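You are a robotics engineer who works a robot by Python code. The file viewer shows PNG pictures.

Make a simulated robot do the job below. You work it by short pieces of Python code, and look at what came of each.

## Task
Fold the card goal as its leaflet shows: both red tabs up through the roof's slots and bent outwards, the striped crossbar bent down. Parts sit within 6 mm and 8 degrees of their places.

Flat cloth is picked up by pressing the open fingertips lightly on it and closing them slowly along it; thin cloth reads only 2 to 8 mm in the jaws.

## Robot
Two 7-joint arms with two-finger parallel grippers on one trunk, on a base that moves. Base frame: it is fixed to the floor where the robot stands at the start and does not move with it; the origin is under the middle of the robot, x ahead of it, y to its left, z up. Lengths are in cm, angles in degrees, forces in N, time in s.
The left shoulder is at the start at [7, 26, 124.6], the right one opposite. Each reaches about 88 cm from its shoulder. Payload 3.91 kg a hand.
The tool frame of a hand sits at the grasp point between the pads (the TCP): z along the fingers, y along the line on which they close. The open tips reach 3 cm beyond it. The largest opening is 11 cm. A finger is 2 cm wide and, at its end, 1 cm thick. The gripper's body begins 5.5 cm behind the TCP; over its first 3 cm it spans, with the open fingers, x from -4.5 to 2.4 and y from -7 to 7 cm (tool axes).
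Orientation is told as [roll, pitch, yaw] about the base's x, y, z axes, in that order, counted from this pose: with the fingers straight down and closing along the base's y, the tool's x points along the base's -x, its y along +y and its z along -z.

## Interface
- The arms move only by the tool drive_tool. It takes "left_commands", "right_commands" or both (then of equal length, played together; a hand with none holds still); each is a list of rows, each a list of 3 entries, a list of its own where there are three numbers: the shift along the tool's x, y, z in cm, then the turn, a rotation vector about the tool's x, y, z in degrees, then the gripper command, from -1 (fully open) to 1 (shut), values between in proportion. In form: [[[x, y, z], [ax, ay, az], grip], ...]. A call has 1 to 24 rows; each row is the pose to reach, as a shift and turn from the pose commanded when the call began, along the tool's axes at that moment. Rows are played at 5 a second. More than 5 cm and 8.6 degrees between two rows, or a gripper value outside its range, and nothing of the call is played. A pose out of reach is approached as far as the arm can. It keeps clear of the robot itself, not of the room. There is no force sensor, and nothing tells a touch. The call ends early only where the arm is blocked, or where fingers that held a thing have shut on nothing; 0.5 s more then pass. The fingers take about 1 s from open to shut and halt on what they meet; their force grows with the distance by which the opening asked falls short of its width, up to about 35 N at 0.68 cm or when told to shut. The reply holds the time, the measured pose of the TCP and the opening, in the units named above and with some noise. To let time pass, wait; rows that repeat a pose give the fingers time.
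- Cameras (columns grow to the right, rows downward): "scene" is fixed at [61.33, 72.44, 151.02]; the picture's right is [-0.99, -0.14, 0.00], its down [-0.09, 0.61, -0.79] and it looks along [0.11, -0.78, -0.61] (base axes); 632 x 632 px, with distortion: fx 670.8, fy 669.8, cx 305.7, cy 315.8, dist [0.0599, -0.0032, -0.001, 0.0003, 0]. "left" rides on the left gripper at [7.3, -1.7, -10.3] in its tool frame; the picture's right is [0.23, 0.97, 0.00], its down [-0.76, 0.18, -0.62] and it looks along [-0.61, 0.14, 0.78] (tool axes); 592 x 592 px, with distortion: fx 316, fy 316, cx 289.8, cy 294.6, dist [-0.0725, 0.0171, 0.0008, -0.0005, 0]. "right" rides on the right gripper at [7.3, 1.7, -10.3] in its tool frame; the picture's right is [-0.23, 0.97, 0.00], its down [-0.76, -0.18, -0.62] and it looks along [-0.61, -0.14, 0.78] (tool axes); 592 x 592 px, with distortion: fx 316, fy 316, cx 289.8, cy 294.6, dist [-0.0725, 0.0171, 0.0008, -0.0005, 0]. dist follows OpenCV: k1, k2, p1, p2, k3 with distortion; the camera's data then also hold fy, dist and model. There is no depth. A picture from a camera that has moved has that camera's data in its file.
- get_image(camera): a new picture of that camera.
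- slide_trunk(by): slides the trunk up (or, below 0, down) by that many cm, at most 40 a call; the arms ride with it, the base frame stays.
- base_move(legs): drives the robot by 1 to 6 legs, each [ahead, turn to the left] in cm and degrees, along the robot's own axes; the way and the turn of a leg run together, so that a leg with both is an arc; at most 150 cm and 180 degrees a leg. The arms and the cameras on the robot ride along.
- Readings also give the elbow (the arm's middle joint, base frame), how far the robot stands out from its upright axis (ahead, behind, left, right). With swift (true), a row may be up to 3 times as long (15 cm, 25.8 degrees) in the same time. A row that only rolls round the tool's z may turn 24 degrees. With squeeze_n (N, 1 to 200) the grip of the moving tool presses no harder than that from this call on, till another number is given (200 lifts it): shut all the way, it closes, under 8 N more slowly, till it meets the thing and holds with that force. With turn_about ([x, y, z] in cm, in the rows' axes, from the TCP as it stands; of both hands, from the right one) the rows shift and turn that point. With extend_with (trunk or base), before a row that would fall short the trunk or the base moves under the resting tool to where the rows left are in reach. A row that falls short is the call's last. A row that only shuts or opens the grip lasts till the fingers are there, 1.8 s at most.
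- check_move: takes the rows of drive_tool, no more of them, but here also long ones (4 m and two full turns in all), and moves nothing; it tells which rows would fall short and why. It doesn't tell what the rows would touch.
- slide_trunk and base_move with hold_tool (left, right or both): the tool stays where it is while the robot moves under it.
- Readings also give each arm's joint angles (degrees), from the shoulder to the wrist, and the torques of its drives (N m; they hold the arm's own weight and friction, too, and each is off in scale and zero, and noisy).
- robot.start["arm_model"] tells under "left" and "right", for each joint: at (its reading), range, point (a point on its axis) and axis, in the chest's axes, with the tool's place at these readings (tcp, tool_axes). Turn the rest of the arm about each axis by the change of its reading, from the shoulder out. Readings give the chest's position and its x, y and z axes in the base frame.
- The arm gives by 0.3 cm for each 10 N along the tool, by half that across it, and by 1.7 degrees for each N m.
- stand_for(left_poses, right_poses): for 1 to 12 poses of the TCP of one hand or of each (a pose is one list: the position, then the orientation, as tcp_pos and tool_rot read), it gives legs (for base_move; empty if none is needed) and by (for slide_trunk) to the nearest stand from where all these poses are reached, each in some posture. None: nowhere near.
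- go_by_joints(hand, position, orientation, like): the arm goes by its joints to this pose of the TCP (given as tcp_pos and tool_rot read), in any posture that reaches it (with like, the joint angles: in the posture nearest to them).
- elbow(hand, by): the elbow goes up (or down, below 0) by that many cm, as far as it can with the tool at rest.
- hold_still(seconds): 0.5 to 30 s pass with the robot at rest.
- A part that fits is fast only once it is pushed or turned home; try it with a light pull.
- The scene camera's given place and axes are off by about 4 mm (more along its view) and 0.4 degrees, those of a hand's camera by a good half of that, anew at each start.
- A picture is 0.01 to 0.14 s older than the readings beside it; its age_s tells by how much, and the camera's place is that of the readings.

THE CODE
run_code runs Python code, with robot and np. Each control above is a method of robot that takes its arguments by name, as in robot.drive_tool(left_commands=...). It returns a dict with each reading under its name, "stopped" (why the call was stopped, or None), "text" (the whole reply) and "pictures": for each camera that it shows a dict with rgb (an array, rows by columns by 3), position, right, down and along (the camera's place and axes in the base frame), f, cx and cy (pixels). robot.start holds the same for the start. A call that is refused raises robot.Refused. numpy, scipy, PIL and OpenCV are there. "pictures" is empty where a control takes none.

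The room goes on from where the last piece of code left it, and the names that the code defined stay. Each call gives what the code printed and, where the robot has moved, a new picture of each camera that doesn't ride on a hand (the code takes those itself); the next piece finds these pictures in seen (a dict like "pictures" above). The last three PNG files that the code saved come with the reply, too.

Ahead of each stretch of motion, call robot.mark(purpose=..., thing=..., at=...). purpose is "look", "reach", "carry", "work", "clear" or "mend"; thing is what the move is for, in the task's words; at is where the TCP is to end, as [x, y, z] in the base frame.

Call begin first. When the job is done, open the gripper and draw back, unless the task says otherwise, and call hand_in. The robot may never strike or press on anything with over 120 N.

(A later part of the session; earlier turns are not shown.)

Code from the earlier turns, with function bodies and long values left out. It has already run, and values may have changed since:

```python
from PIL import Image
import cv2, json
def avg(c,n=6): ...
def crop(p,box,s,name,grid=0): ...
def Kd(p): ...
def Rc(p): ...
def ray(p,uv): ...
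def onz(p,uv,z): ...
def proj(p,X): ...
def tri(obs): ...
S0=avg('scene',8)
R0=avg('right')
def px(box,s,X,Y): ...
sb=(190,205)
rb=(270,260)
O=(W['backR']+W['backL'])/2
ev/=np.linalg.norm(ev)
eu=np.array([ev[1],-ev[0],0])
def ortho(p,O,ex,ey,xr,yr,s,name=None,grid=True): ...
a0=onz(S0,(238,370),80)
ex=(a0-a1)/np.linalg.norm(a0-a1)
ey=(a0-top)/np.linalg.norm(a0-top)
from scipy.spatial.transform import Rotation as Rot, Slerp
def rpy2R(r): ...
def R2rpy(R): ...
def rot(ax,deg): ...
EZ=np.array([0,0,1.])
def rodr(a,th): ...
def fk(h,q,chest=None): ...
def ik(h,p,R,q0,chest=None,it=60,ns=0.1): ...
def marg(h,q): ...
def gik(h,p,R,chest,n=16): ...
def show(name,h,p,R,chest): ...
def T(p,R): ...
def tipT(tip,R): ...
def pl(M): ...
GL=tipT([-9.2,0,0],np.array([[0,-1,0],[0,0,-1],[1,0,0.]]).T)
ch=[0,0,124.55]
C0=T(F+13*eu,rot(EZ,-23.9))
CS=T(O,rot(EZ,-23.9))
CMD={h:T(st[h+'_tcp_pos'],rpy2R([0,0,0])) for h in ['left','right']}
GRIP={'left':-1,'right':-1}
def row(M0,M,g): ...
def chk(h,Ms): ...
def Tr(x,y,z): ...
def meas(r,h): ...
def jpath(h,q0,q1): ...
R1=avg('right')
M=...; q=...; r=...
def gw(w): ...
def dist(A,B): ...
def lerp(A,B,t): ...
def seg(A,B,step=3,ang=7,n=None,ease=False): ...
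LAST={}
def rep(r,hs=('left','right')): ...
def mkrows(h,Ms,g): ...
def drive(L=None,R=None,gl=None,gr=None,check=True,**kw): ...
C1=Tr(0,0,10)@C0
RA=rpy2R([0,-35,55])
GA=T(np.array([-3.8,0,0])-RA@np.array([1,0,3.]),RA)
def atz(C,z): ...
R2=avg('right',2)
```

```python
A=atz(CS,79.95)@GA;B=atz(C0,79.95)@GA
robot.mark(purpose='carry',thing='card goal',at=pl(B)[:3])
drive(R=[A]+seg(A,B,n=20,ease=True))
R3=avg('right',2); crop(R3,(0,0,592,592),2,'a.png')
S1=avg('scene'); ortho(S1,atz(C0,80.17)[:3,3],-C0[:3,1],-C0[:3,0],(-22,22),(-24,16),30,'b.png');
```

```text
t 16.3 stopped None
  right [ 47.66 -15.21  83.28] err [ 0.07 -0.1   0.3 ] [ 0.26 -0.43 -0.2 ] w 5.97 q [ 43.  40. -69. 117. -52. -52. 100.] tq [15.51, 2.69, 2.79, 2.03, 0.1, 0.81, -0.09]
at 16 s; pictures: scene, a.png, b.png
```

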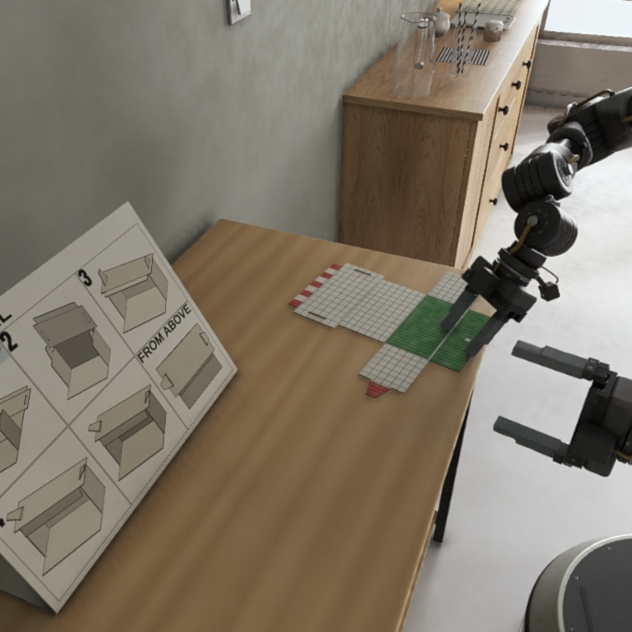

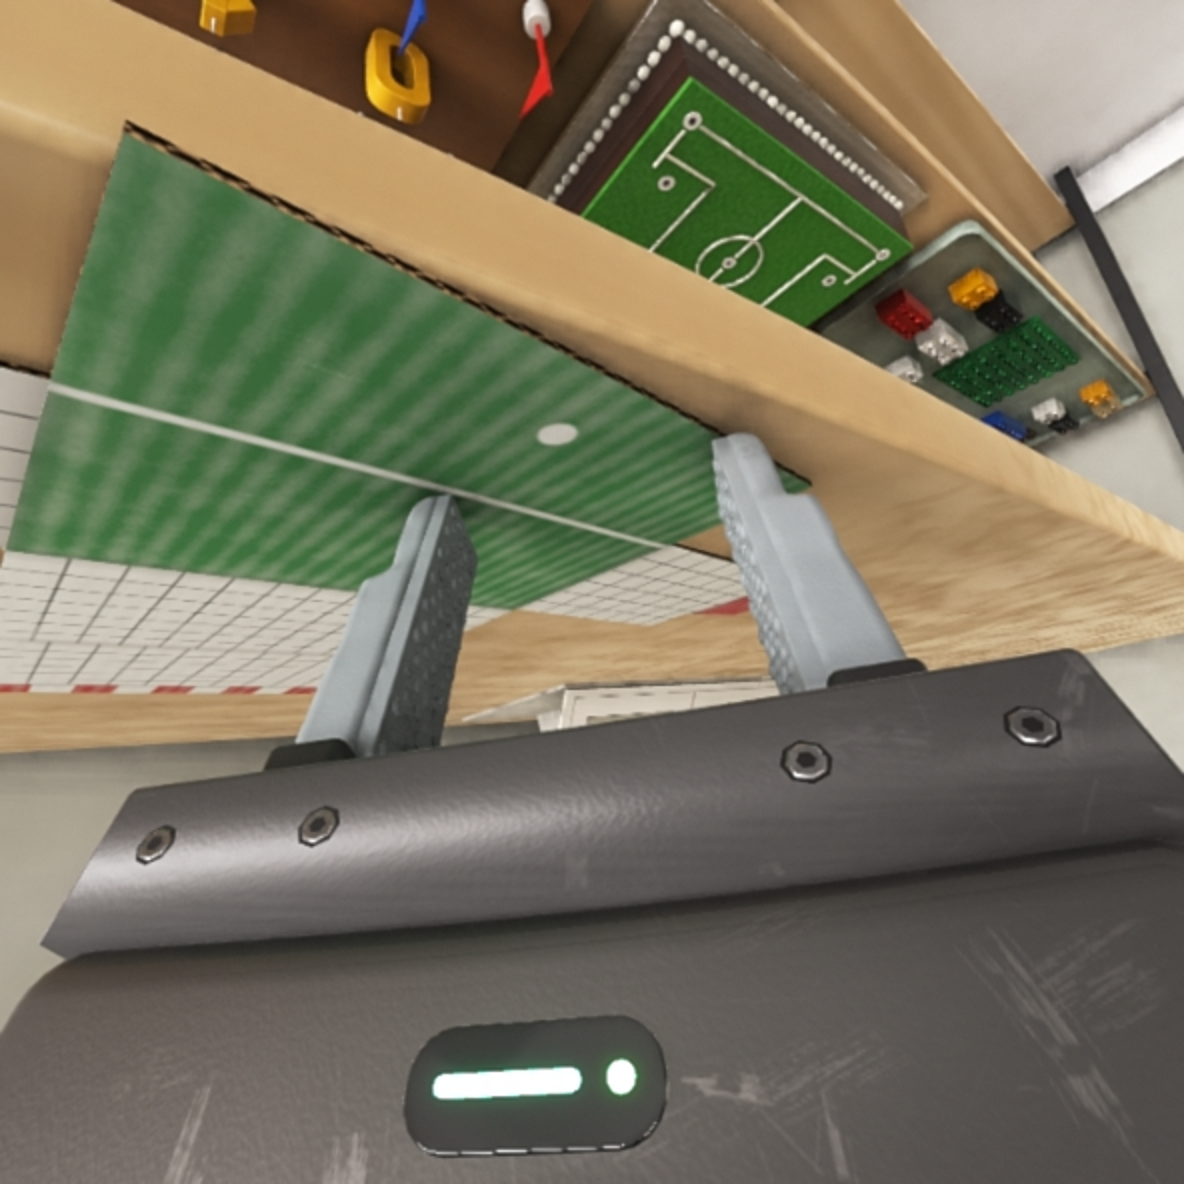

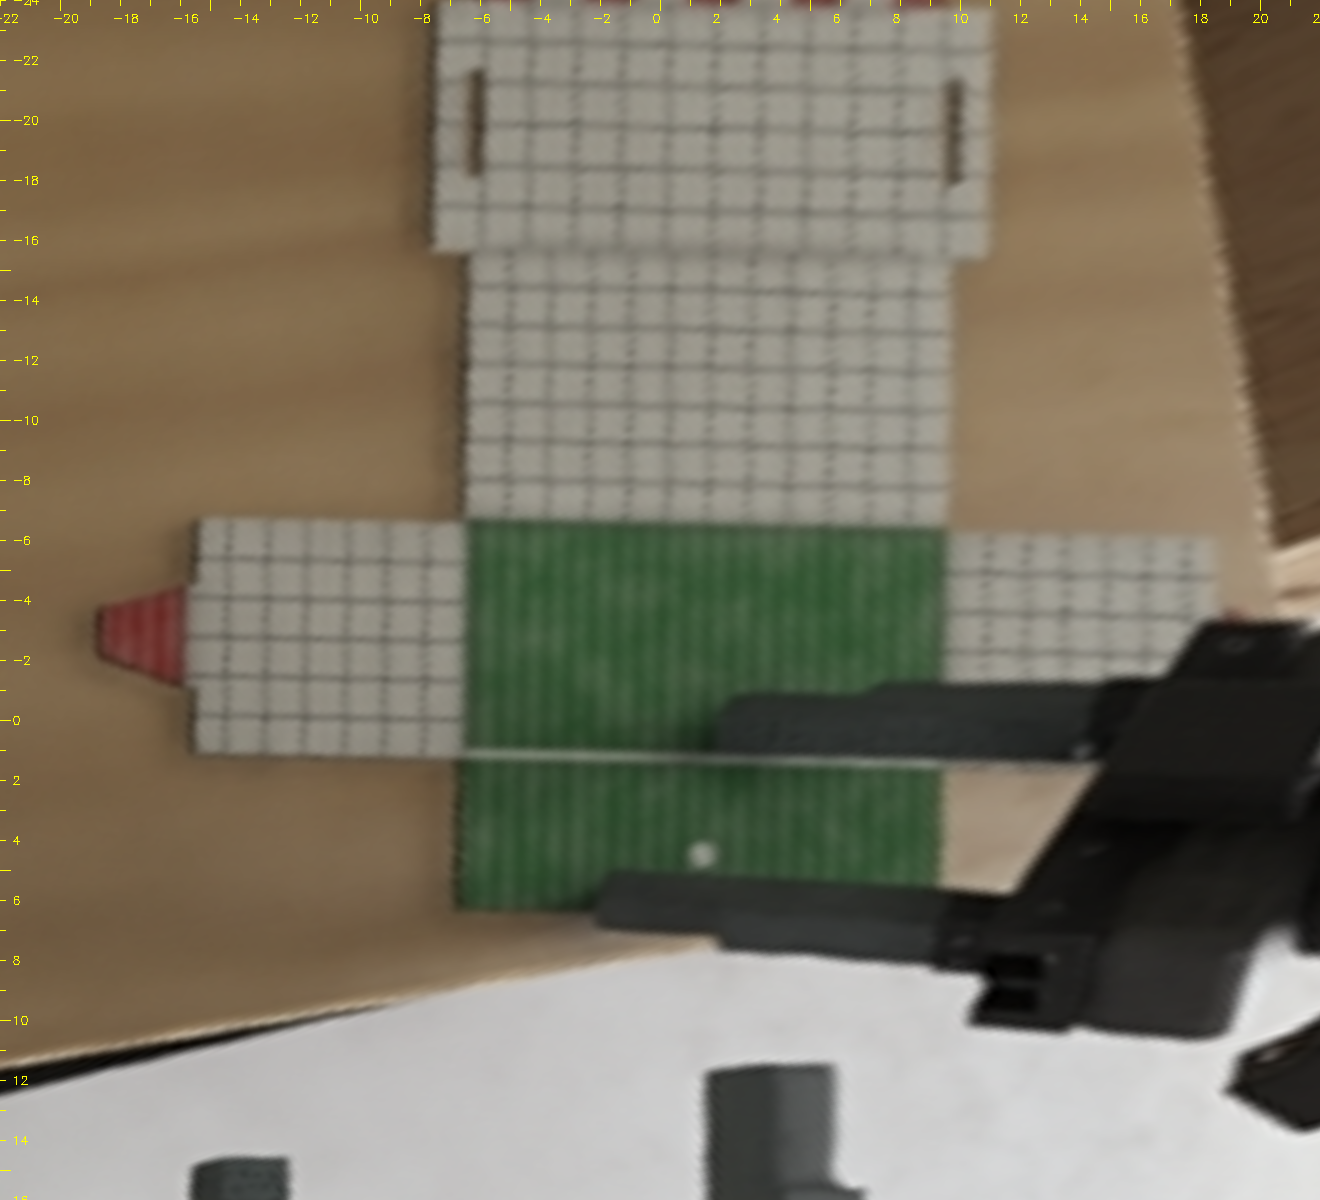

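```python
Cn=C0@T([6.6,-1.6,0],rot(EZ,-1.1)); Ct=C0@T([-.2,-1.0,0],rot(EZ,-1.1))
GA2=Tr(.6,0,0)@GA
A=atz(Cn,79.85)@GA2;B=atz(Ct,79.85)@GA2
robot.mark(purpose='mend',thing='card goal',at=pl(A)[:3])
c=CMD['right']; up=Tr(0,0,1.5)
drive(R=[Tr(0,0,1)@c,up@lerp(c,A,.2),up@lerp(c,A,.55),up@lerp(c,A,.9),Tr(0,0,1)@A,Tr(0,0,.4)@A,A])
robot.mark(purpose='carry',thing='card goal',at=pl(B)[:3])
drive(R=seg(A,B,n=12,ease=True))
R3=avg('right',2); crop(R3,(0,0,592,592),2,'a.png')
S1=avg('scene'); ortho(S1,atz(Ct,80.17)[:3,3],-Ct[:3,1],-Ct[:3,0],(-22,22),(-24,16),30,'b.png');
```

```text
t 17.9 stopped None
  right [ 53.57 -19.55  83.28] err [ 0.03 -0.14  0.4 ] [ 0.22 -0.22 -0.14] w 5.99 q [ 46.  42. -67. 107. -48. -42.  92.] tq [21.08, 3.71, 3.98, 1.45, 0.12, 0.09, 0.0]
t 20.7 stopped None
  right [ 47.78 -16.13  83.23] err [ 0.21 -0.02  0.35] [ 0.15 -0.26 -0.3 ] w 5.98 q [ 43.  41. -68. 118. -52. -52. 101.] tq [15.81, 2.97, 2.7, 2.15, 0.12, 0.73, -0.07]
at 21 s; pictures: scene, a.png, b.png
```

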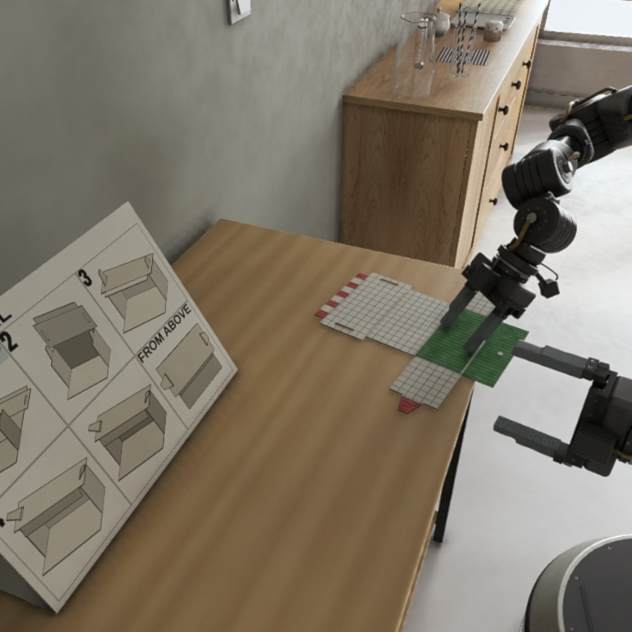

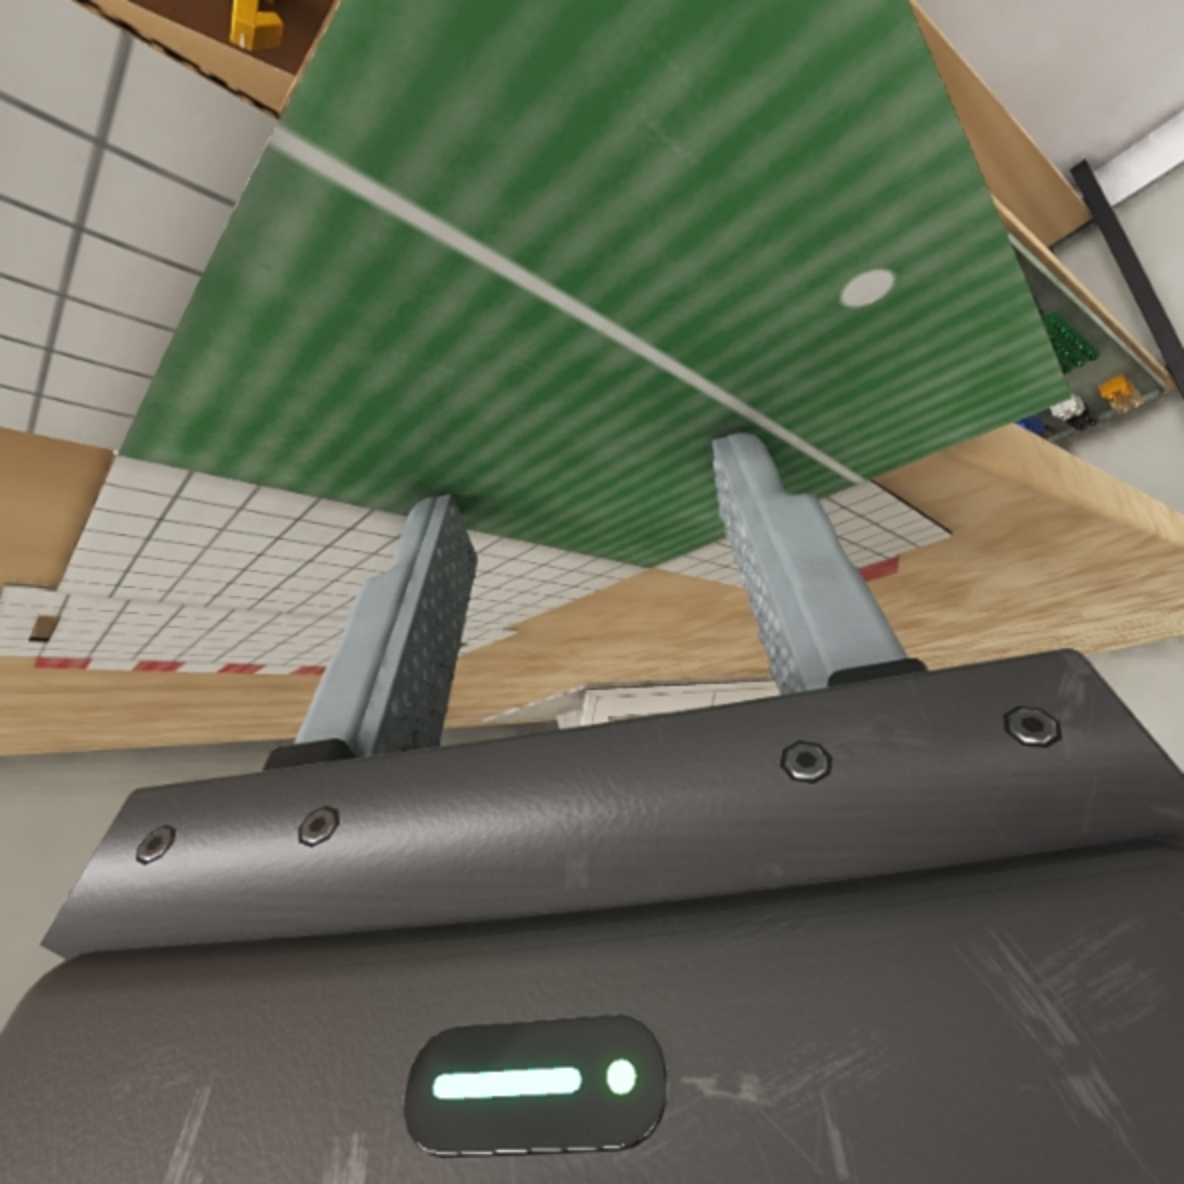

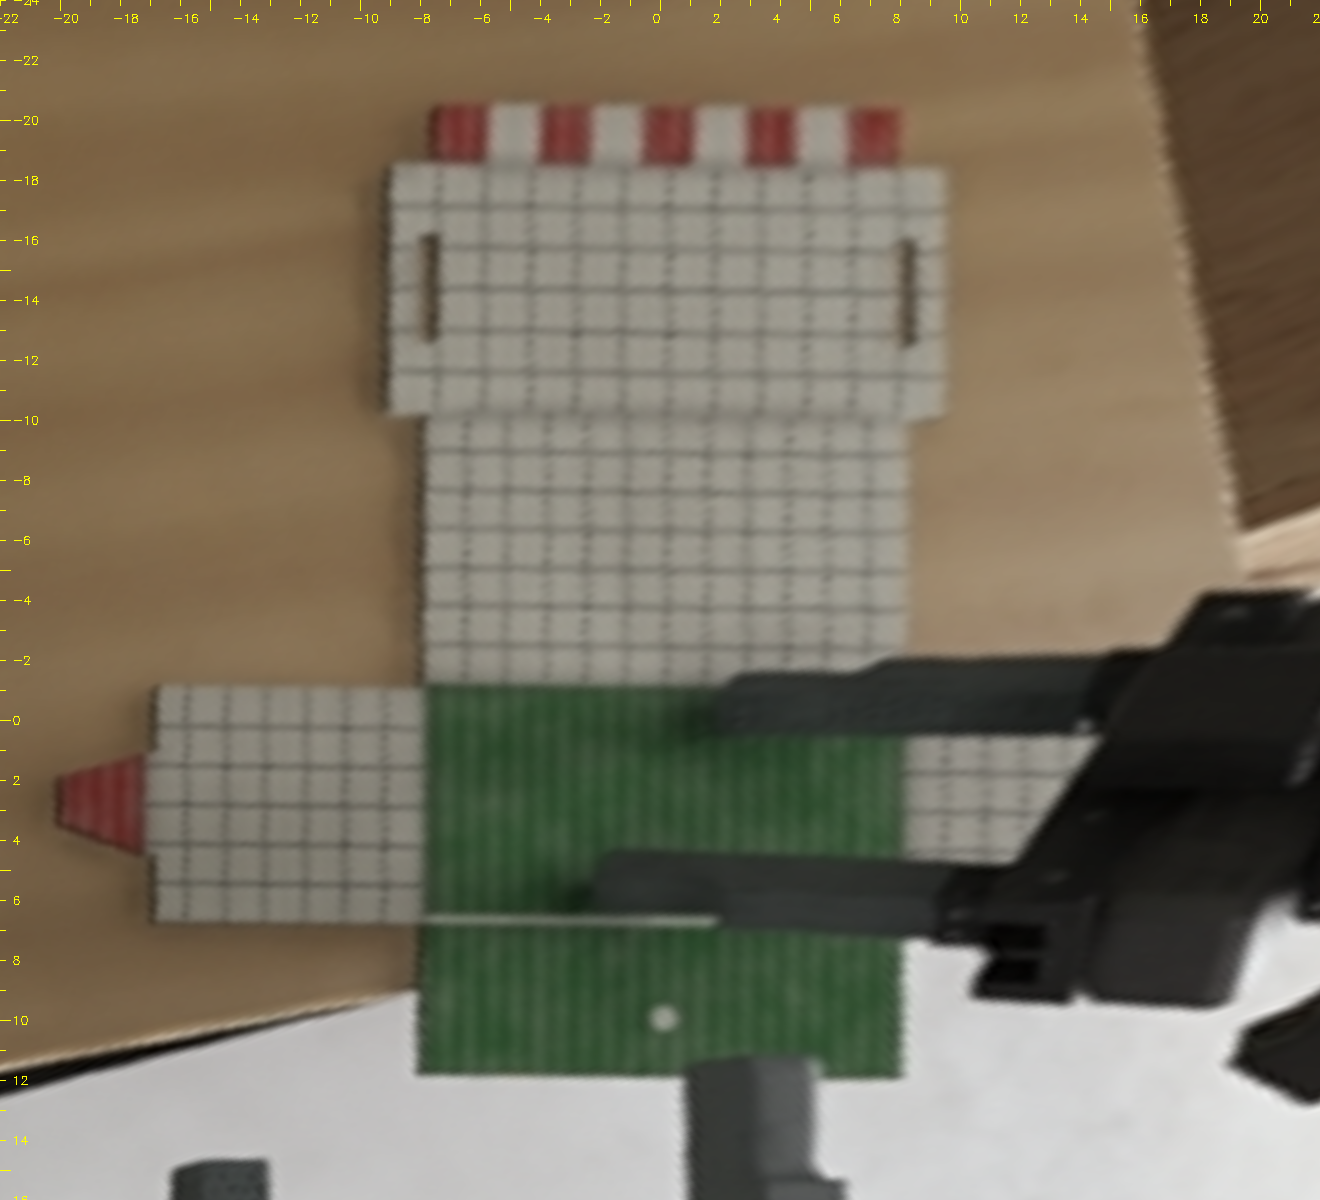

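```python
C0=atz(Ct@T([1.1,-.15,0],rot(EZ,-.35)),80.12)
GL=tipT([-9.5,0,0],np.array([[0,-1,0],[0,0,-1],[1,0,0.]]).T)
def spline(Ms,n,ease=True):
    # smooth path with rounded corners through key poses
    L=np.cumsum([0]+[max(dist(a,b)[0],dist(a,b)[1]*.45,1e-3) for a,b in zip(Ms,Ms[1:])])
    def at(s):
        s=np.clip(s,0,L[-1]); i=min(np.searchsorted(L,s,'right')-1,len(Ms)-2); return lerp(Ms[i],Ms[i+1],(s-L[i])/(L[i+1]-L[i]))
    ts=np.arange(1,n+1)/n
    if ease: ts=.5*ts+.5*(3*ts**2-2*ts**3)
    out=[]
    for t in ts:
        s=t*L[-1]; w=min(1.0,s,L[-1]-s); out.append(lerp(at(s-w),at(s+w),.5))
    return out
Rst=C0@tipT([-4,-22.5,5],rpy2R([0,-40,90])); Lp=C0@Tr(-6,0,0)@GL
robot.mark(purpose='reach',thing='card goal (apron of its floor)',at=pl(C0@GL)[:3])
n=14
Rp=spline([CMD['right'],Tr(0,0,3)@lerp(CMD['right'],Rst,.03),Rst],11); Rp+=[Rst]*3
drive(L=seg(CMD['left'],Lp,n=n,ease=True),R=Rp,gl=gw(3),gr=[gw(6)]*2+[gw(4.6)]*12)
L2=avg('left',3); crop(L2,(0,0,592,592),2,'a.png')
R4=avg('right',3); crop(R4,(0,0,592,592),2,'c.png')
S2=avg('scene'); ortho(S2,atz(C0,80.17)[:3,3],-C0[:3,1],-C0[:3,0],(-22,22),(-22,22),30,'b.png');
```

```text
t 23.9 stopped None
  left [35.3  -9.65 80.11] err [-0.16  0.04 -0.01] [0.18 0.14 0.25] w 3.01 q [  7.   2. -92.  82.  66.  -2. 102.] tq [6.62, -5.08, 1.13, 5.06, 0.37, 0.88, 0.11]
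  right [ 37.97 -37.88  87.56] err [-0.14  0.1   0.14] [-0.02  0.18  0.08] w 4.58 q [ 29.  82. -61. 117. -33.   6.  50.] tq [12.24, 13.62, 5.08, 1.24, 0.78, 0.45, 0.0]
at 24 s; pictures: scene, a.png, c.png, b.png
```

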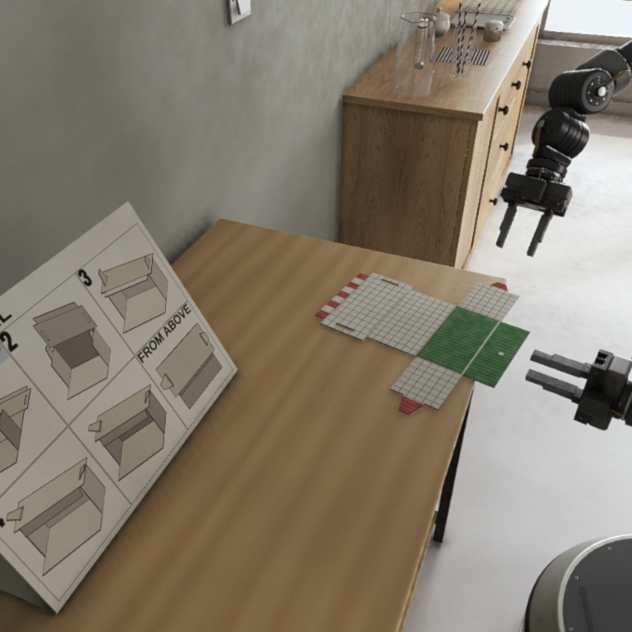

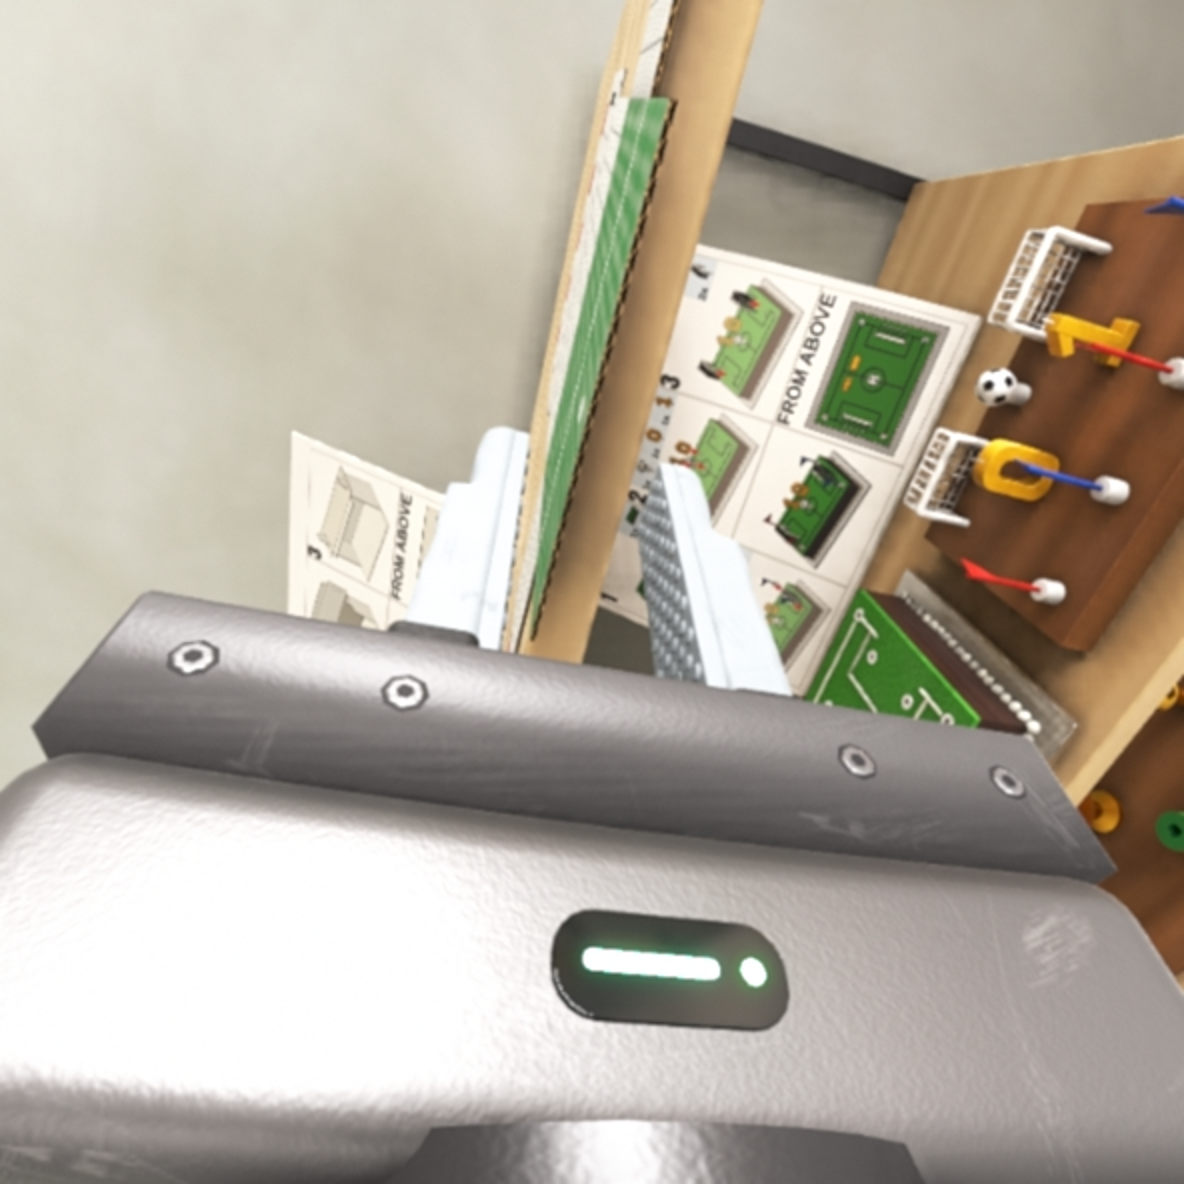

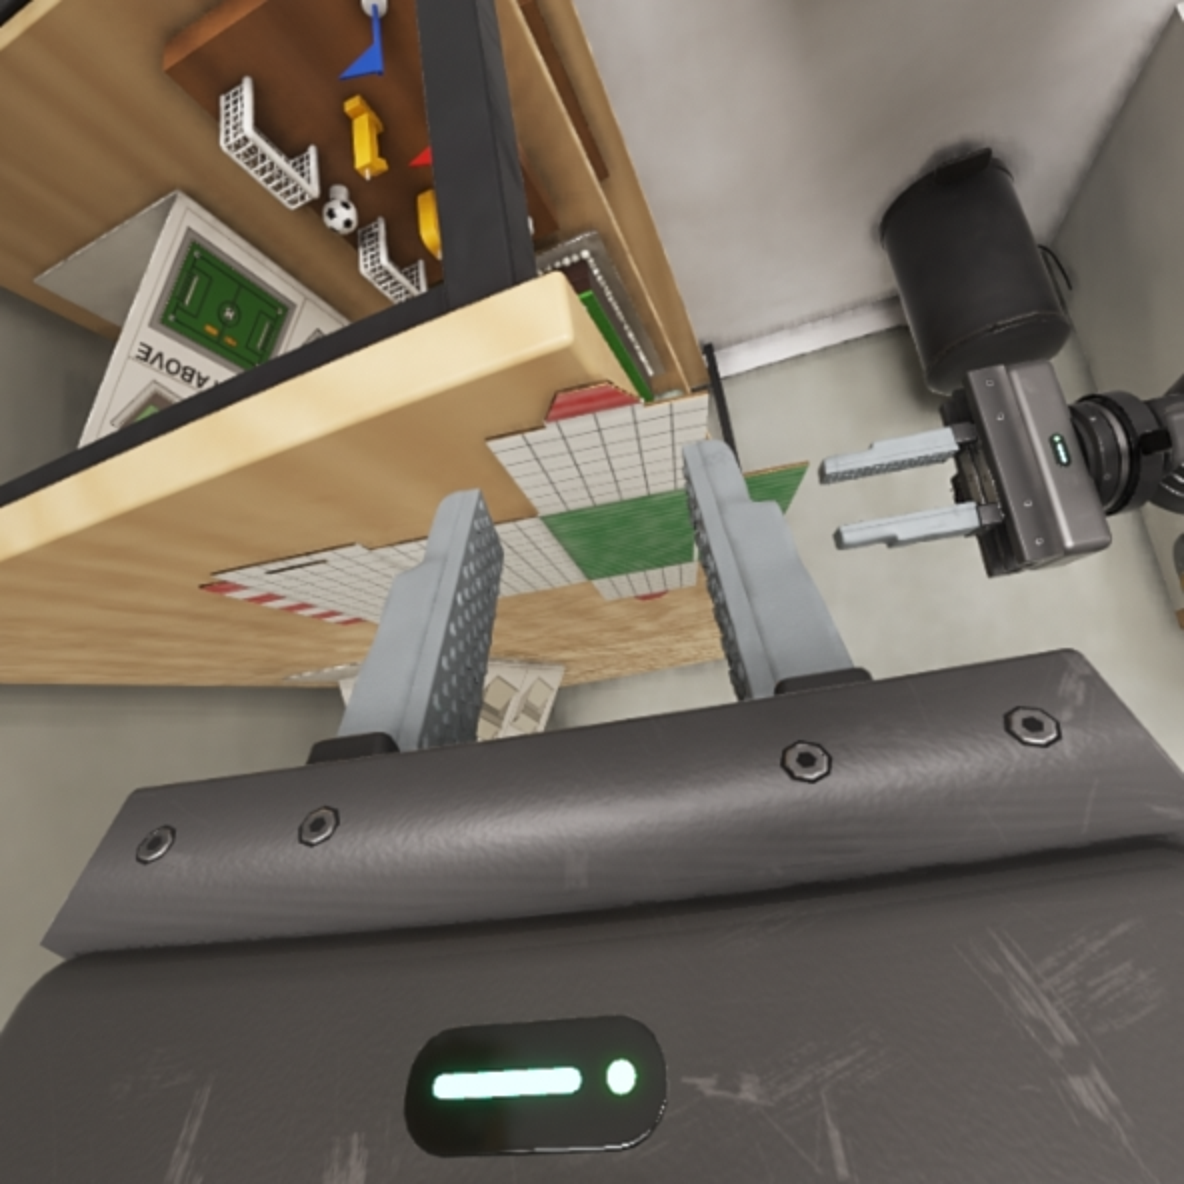

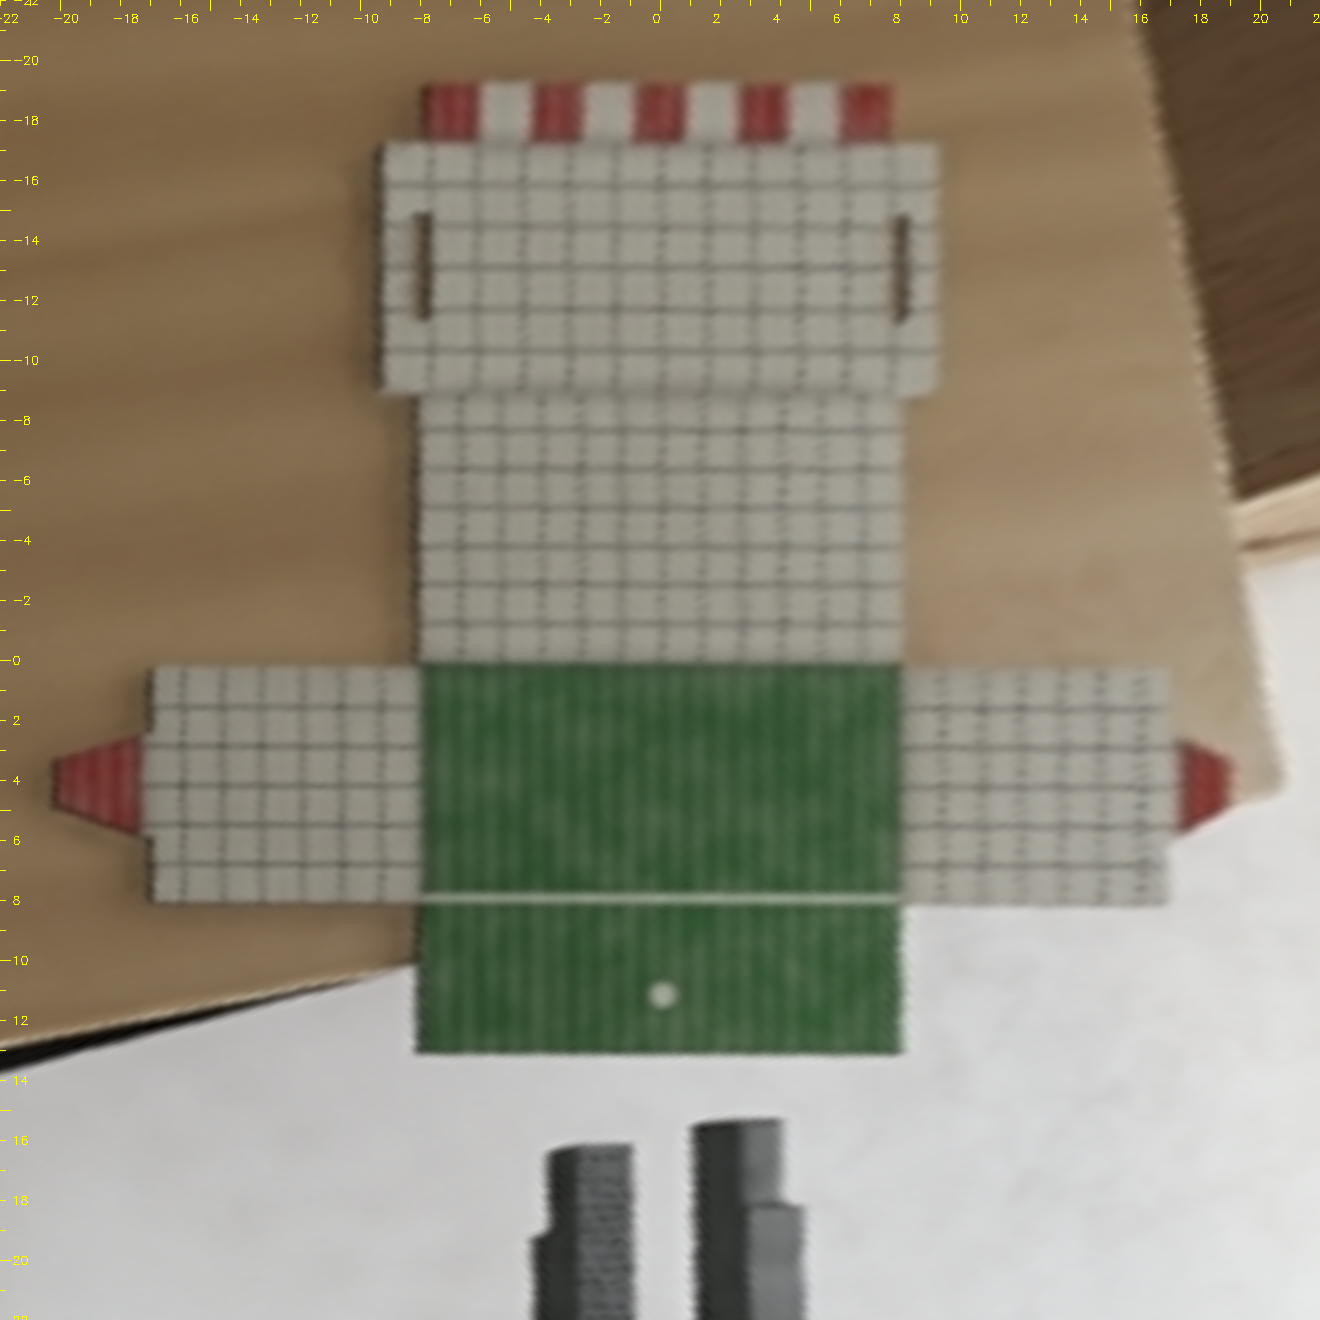

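```python
robot.mark(purpose='reach',thing='card goal (apron of its floor)',at=pl(C0@GL)[:3])
P1=seg(CMD['left'],C0@GL,n=5,ease=True)
drive(L=P1+[P1[-1]],gl=[gw(3),gw(2.5),gw(2),gw(1.6),gw(1.4),1])
S3=avg('scene',4); L3=avg('left',3); R5=avg('right',3)
C1=Tr(0,0,8)@C0
robot.mark(purpose='carry',thing='card goal',at=pl(C1@GL)[:3])
drive(L=seg(CMD['left'],C1@GL,n=8,ease=True))
L4=avg('left',3); crop(L4,(0,0,592,592),2,'a.png')
R6=avg('right',3); crop(R6,(0,0,592,592),2,'c.png')
S4=avg('scene'); ortho(S4,atz(C0,88.17)[:3,3],-C0[:3,1],-C0[:3,0],(-22,22),(-22,22),30,'b.png');
```

```text
t 26.0 stopped None
  left [ 40.83 -12.1   80.12] err [-0.05  0.16  0.  ] [-0.04 -0.09 -0.15] w 0.08 q [ 12.  -2. -89.  74.  61.  -4. 107.] tq [9.02, -5.06, 1.37, 4.21, 0.93, 0.53, 0.11]
t 28.0 stopped None
  left [ 40.88 -12.21  87.99] err [-0.    0.05 -0.13] [-0.05  0.13 -0.05] w 0.08 q [ 14.  -0. -89.  93.  64. -14.  93.] tq [10.6, -6.05, 1.72, 5.38, 0.08, 1.16, 0.14]
at 28 s; pictures: scene, a.png, c.png, b.png
```

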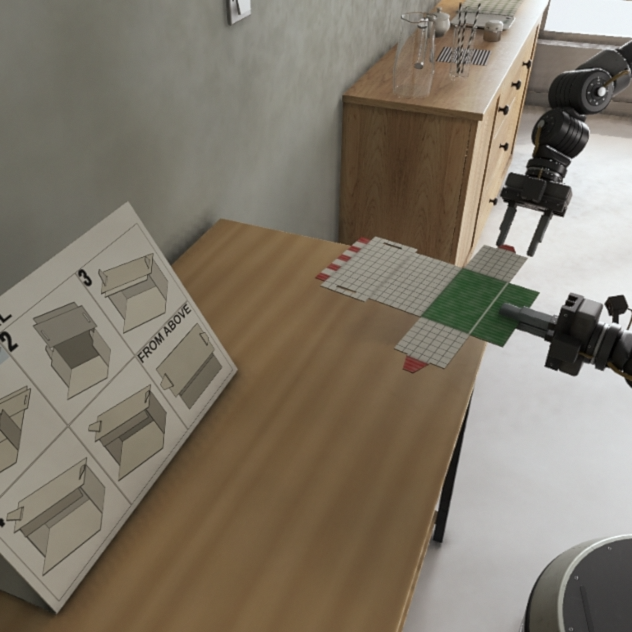

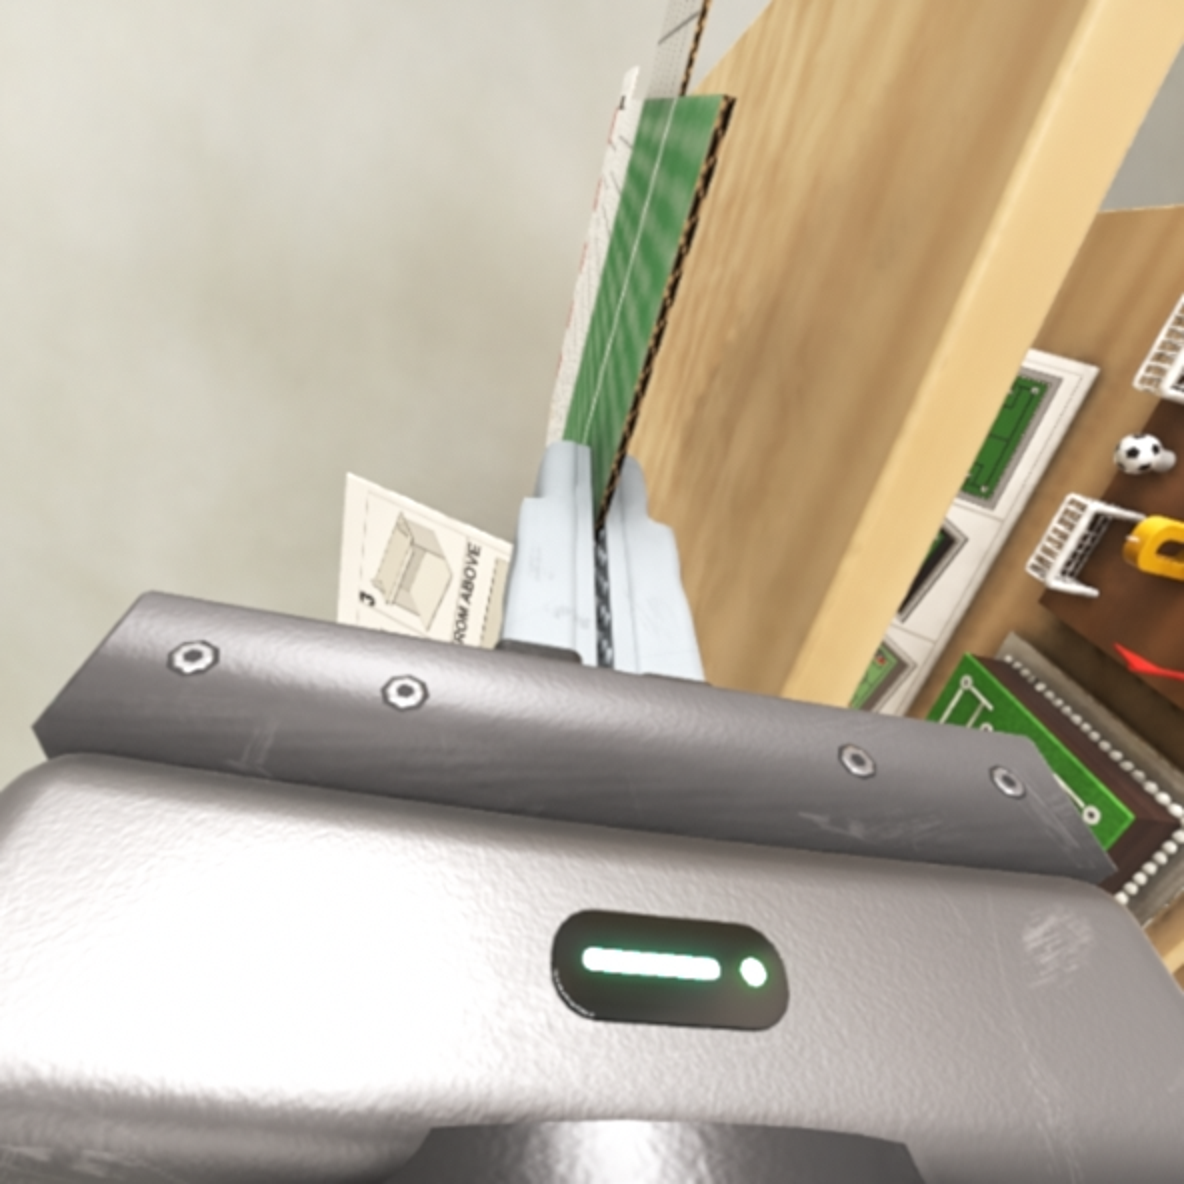

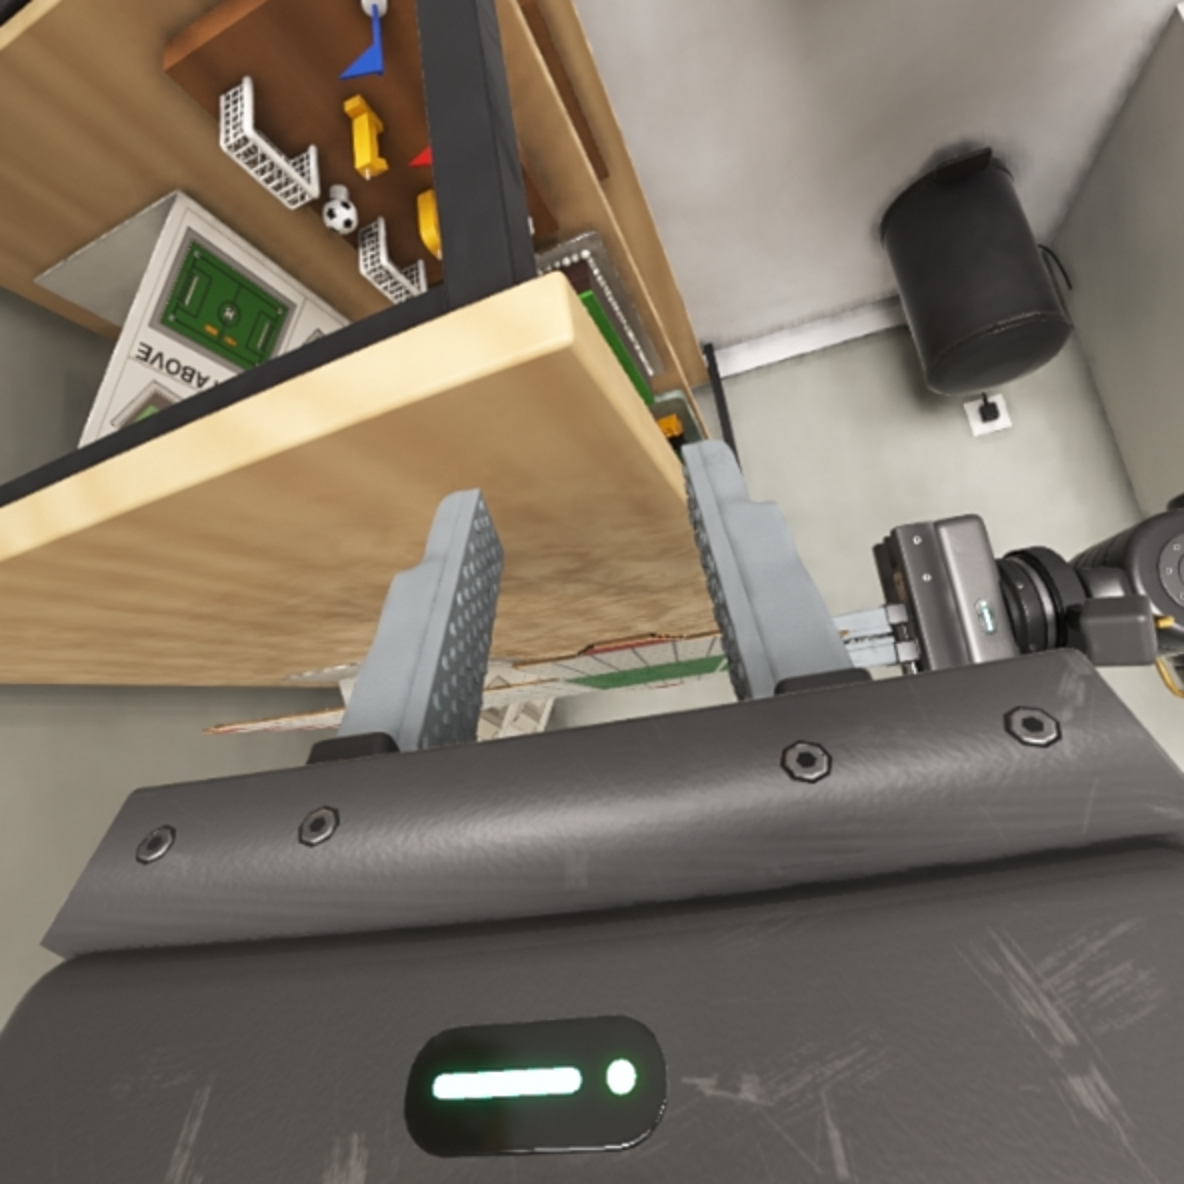

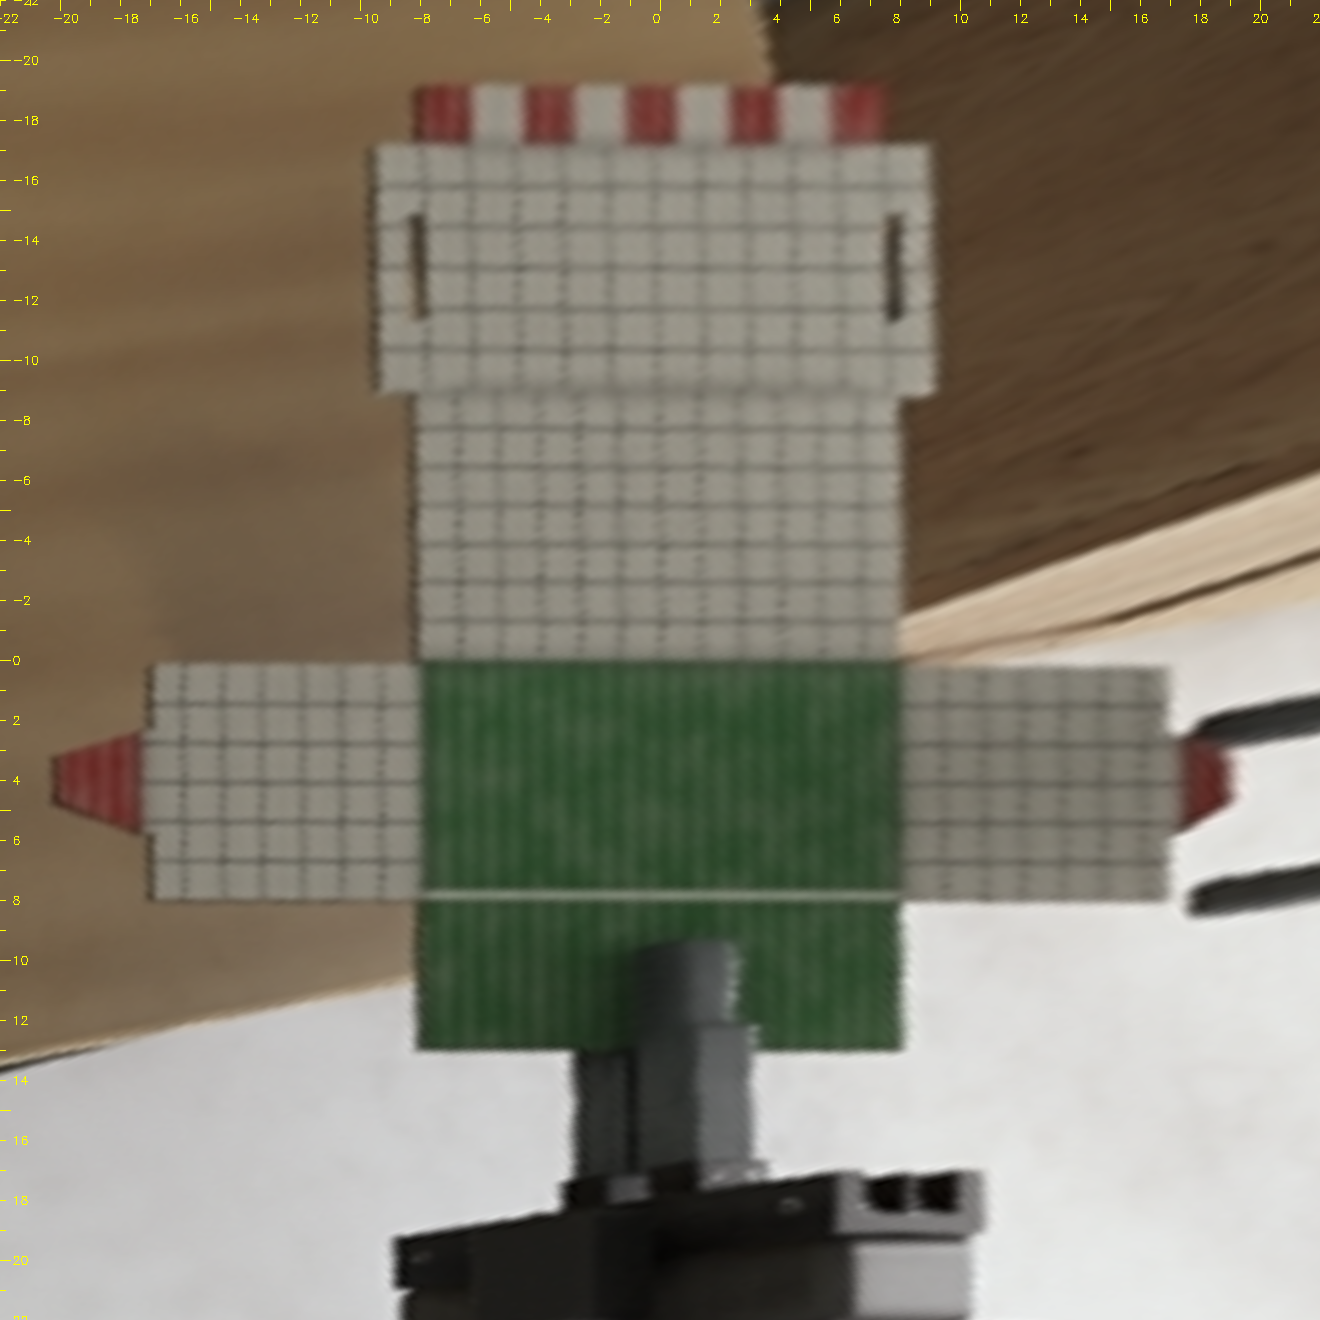

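```python
EXv=np.array([1.,0,0]);EYv=np.array([0,1.,0])
DIM=dict(hw=8.03,H=8.92,neck=9.28,Hb=9.02,roof=8.42,bar=2.0)
def frames(a):
    d=DIM;f={'floor':np.eye(4)}
    # each panel: x along hinge (u for sides), y outward
    f['L']=T([0,d['hw'],0],rot(EXv,a.get('L',0)+1e-9)); f['R']=T([0,-d['hw'],0],rot(EXv,-a.get('R',0)+1e-9))
    f['tL']=f['L']@T([0,d['neck'],0],rot(EXv,-a.get('tL',0)+1e-9)); f['tR']=f['R']@T([0,-d['neck'],0],rot(EXv,a.get('tR',0)+1e-9))
    f['B']=T([0,0,0],rot(EYv,-a.get('B',0))); f['roof']=f['B']@T([d['Hb'],0,0],rot(EYv,-a.get('roof',0))); f['bar']=f['roof']@T([d['roof'],0,0],rot(EYv,-a.get('bar',0)))
    return f
def polys():
    d=DIM;h=d['hw'];o=[('floor',[(0,h),(0,-h),(-13,-h),(-13,h)]),('B',[(0,h),(0,-h),(d['Hb'],-h),(d['Hb'],h)]),('roof',[(0,9.25),(0,-9.25),(d['roof'],-9.25),(d['roof'],9.25)]),('bar',[(0,7.8),(0,-7.8),(d['bar'],-7.8),(d['bar'],7.8)])]
    for k,s,tl in [('L',1,2.85),('R',-1,1.85)]:
        o.append((k,[(-.08,0),(-.08,s*d['H']),(-2.33,s*d['H']),(-2.33,s*d['neck']),(-5.7,s*d['neck']),(-5.7,s*d['H']),(-7.97,s*d['H']),(-7.97,0)]))
        o.append(('t'+k,[(-2.33,0),(-3.2,s*tl),(-4.8,s*tl),(-5.7,0)]))
        o.append(('roof',[(2.35,s*(h-.28)),(6.0,s*(h-.28)),(6.0,s*(h+.28)),(2.35,s*(h+.28))]))
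    return o
def ap(M,p): return np.array(p,float)@M[:3,:3].T+M[:3,3]
def overlay(p,C,a,box,s,name,lines=True):
    im=np.array(Image.fromarray(p['rgb']).crop(box).resize(((box[2]-box[0])*s,(box[3]-box[1])*s),Image.BICUBIC)); f=frames(a)
    for k,P_ in polys():
        Q=ap(C@f[k],[(x,y,0) for x,y in P_+P_[:1]])
        for q0,q1 in zip(Q,Q[1:]):
            X=q0+(q1-q0)*np.linspace(0,1,max(2,int(np.linalg.norm(q1-q0)*2)))[:,None]
            dd=X-p['position']; X=X[dd@p['along']>.5*np.linalg.norm(dd,axis=1)]
            if len(X):
                for uv in (proj(p,X)-box[:2]+.5)*s-.5: cv2.circle(im,(int(round(uv[0])),int(round(uv[1]))),1,(0,80,255),-1)
    Image.fromarray(im).save(name)
def sidepose(s,th,tilt,eng=1.5,gap=0):
    # s=-1 right, +1 left; tilt: fingers lean inward by this much from the card's normal; pose in card frame
    R=rpy2R([0,s*tilt,90]); f=frames({'L':th,'R':th})['L' if s>0 else 'R']
    if th<90-tilt: P=ap(f,[-4.02,s*DIM['H'],-.08-gap]); c=np.array([s,0,3-eng])
    else: P=ap(f,[-4.02,s*(DIM['H']-eng),-.08-gap]); c=np.array([s,0,3.])
    return T(P-R@c,R)
A=C1@Tr(0,0,-.8)@sidepose(-1,0,40)
robot.mark(purpose='reach',thing='right side of the goal',at=pl(A)[:3])
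drive(R=seg(CMD['right'],A,2,ease=True))
arc=[C1@sidepose(-1,t,40) for t in np.r_[np.linspace(0,88,14),92,94]]
robot.mark(purpose='work',thing='right side of the goal',at=pl(arc[-1])[:3])
drive(R=arc)
L5=avg('left',3); overlay(L5,C1,{'R':94},(0,0,592,400),2,'a.png')
R7=avg('right',3); overlay(R7,C1,{'R':94},(0,0,592,400),2,'c.png')
S5=avg('scene',4); overlay(S5,C1,{'R':94},(300,180,580,400),4,'b.png')
```

```text
t 29.1 stopped None
  right [ 40.54 -32.8   87.88] err [-0.01 -0.03  0.13] [-0.02  0.18  0.08] w 4.58 q [ 34.  75. -59. 120. -40.  -2.  56.] tq [14.66, 11.83, 5.54, 1.45, 0.77, 0.35, 0.0]
t 32.6 stopped None
  right [ 44.09 -25.2   97.  ] err [-0.05 -0.01 -0.18] [-0.02  0.18  0.08] w 4.58 q [ 52.  64. -56. 128. -59.  -6.  79.] tq [19.55, 6.74, 5.85, 0.49, 0.95, 0.05, -0.01]
at 33 s; pictures: scene, a.png, c.png, b.png
```

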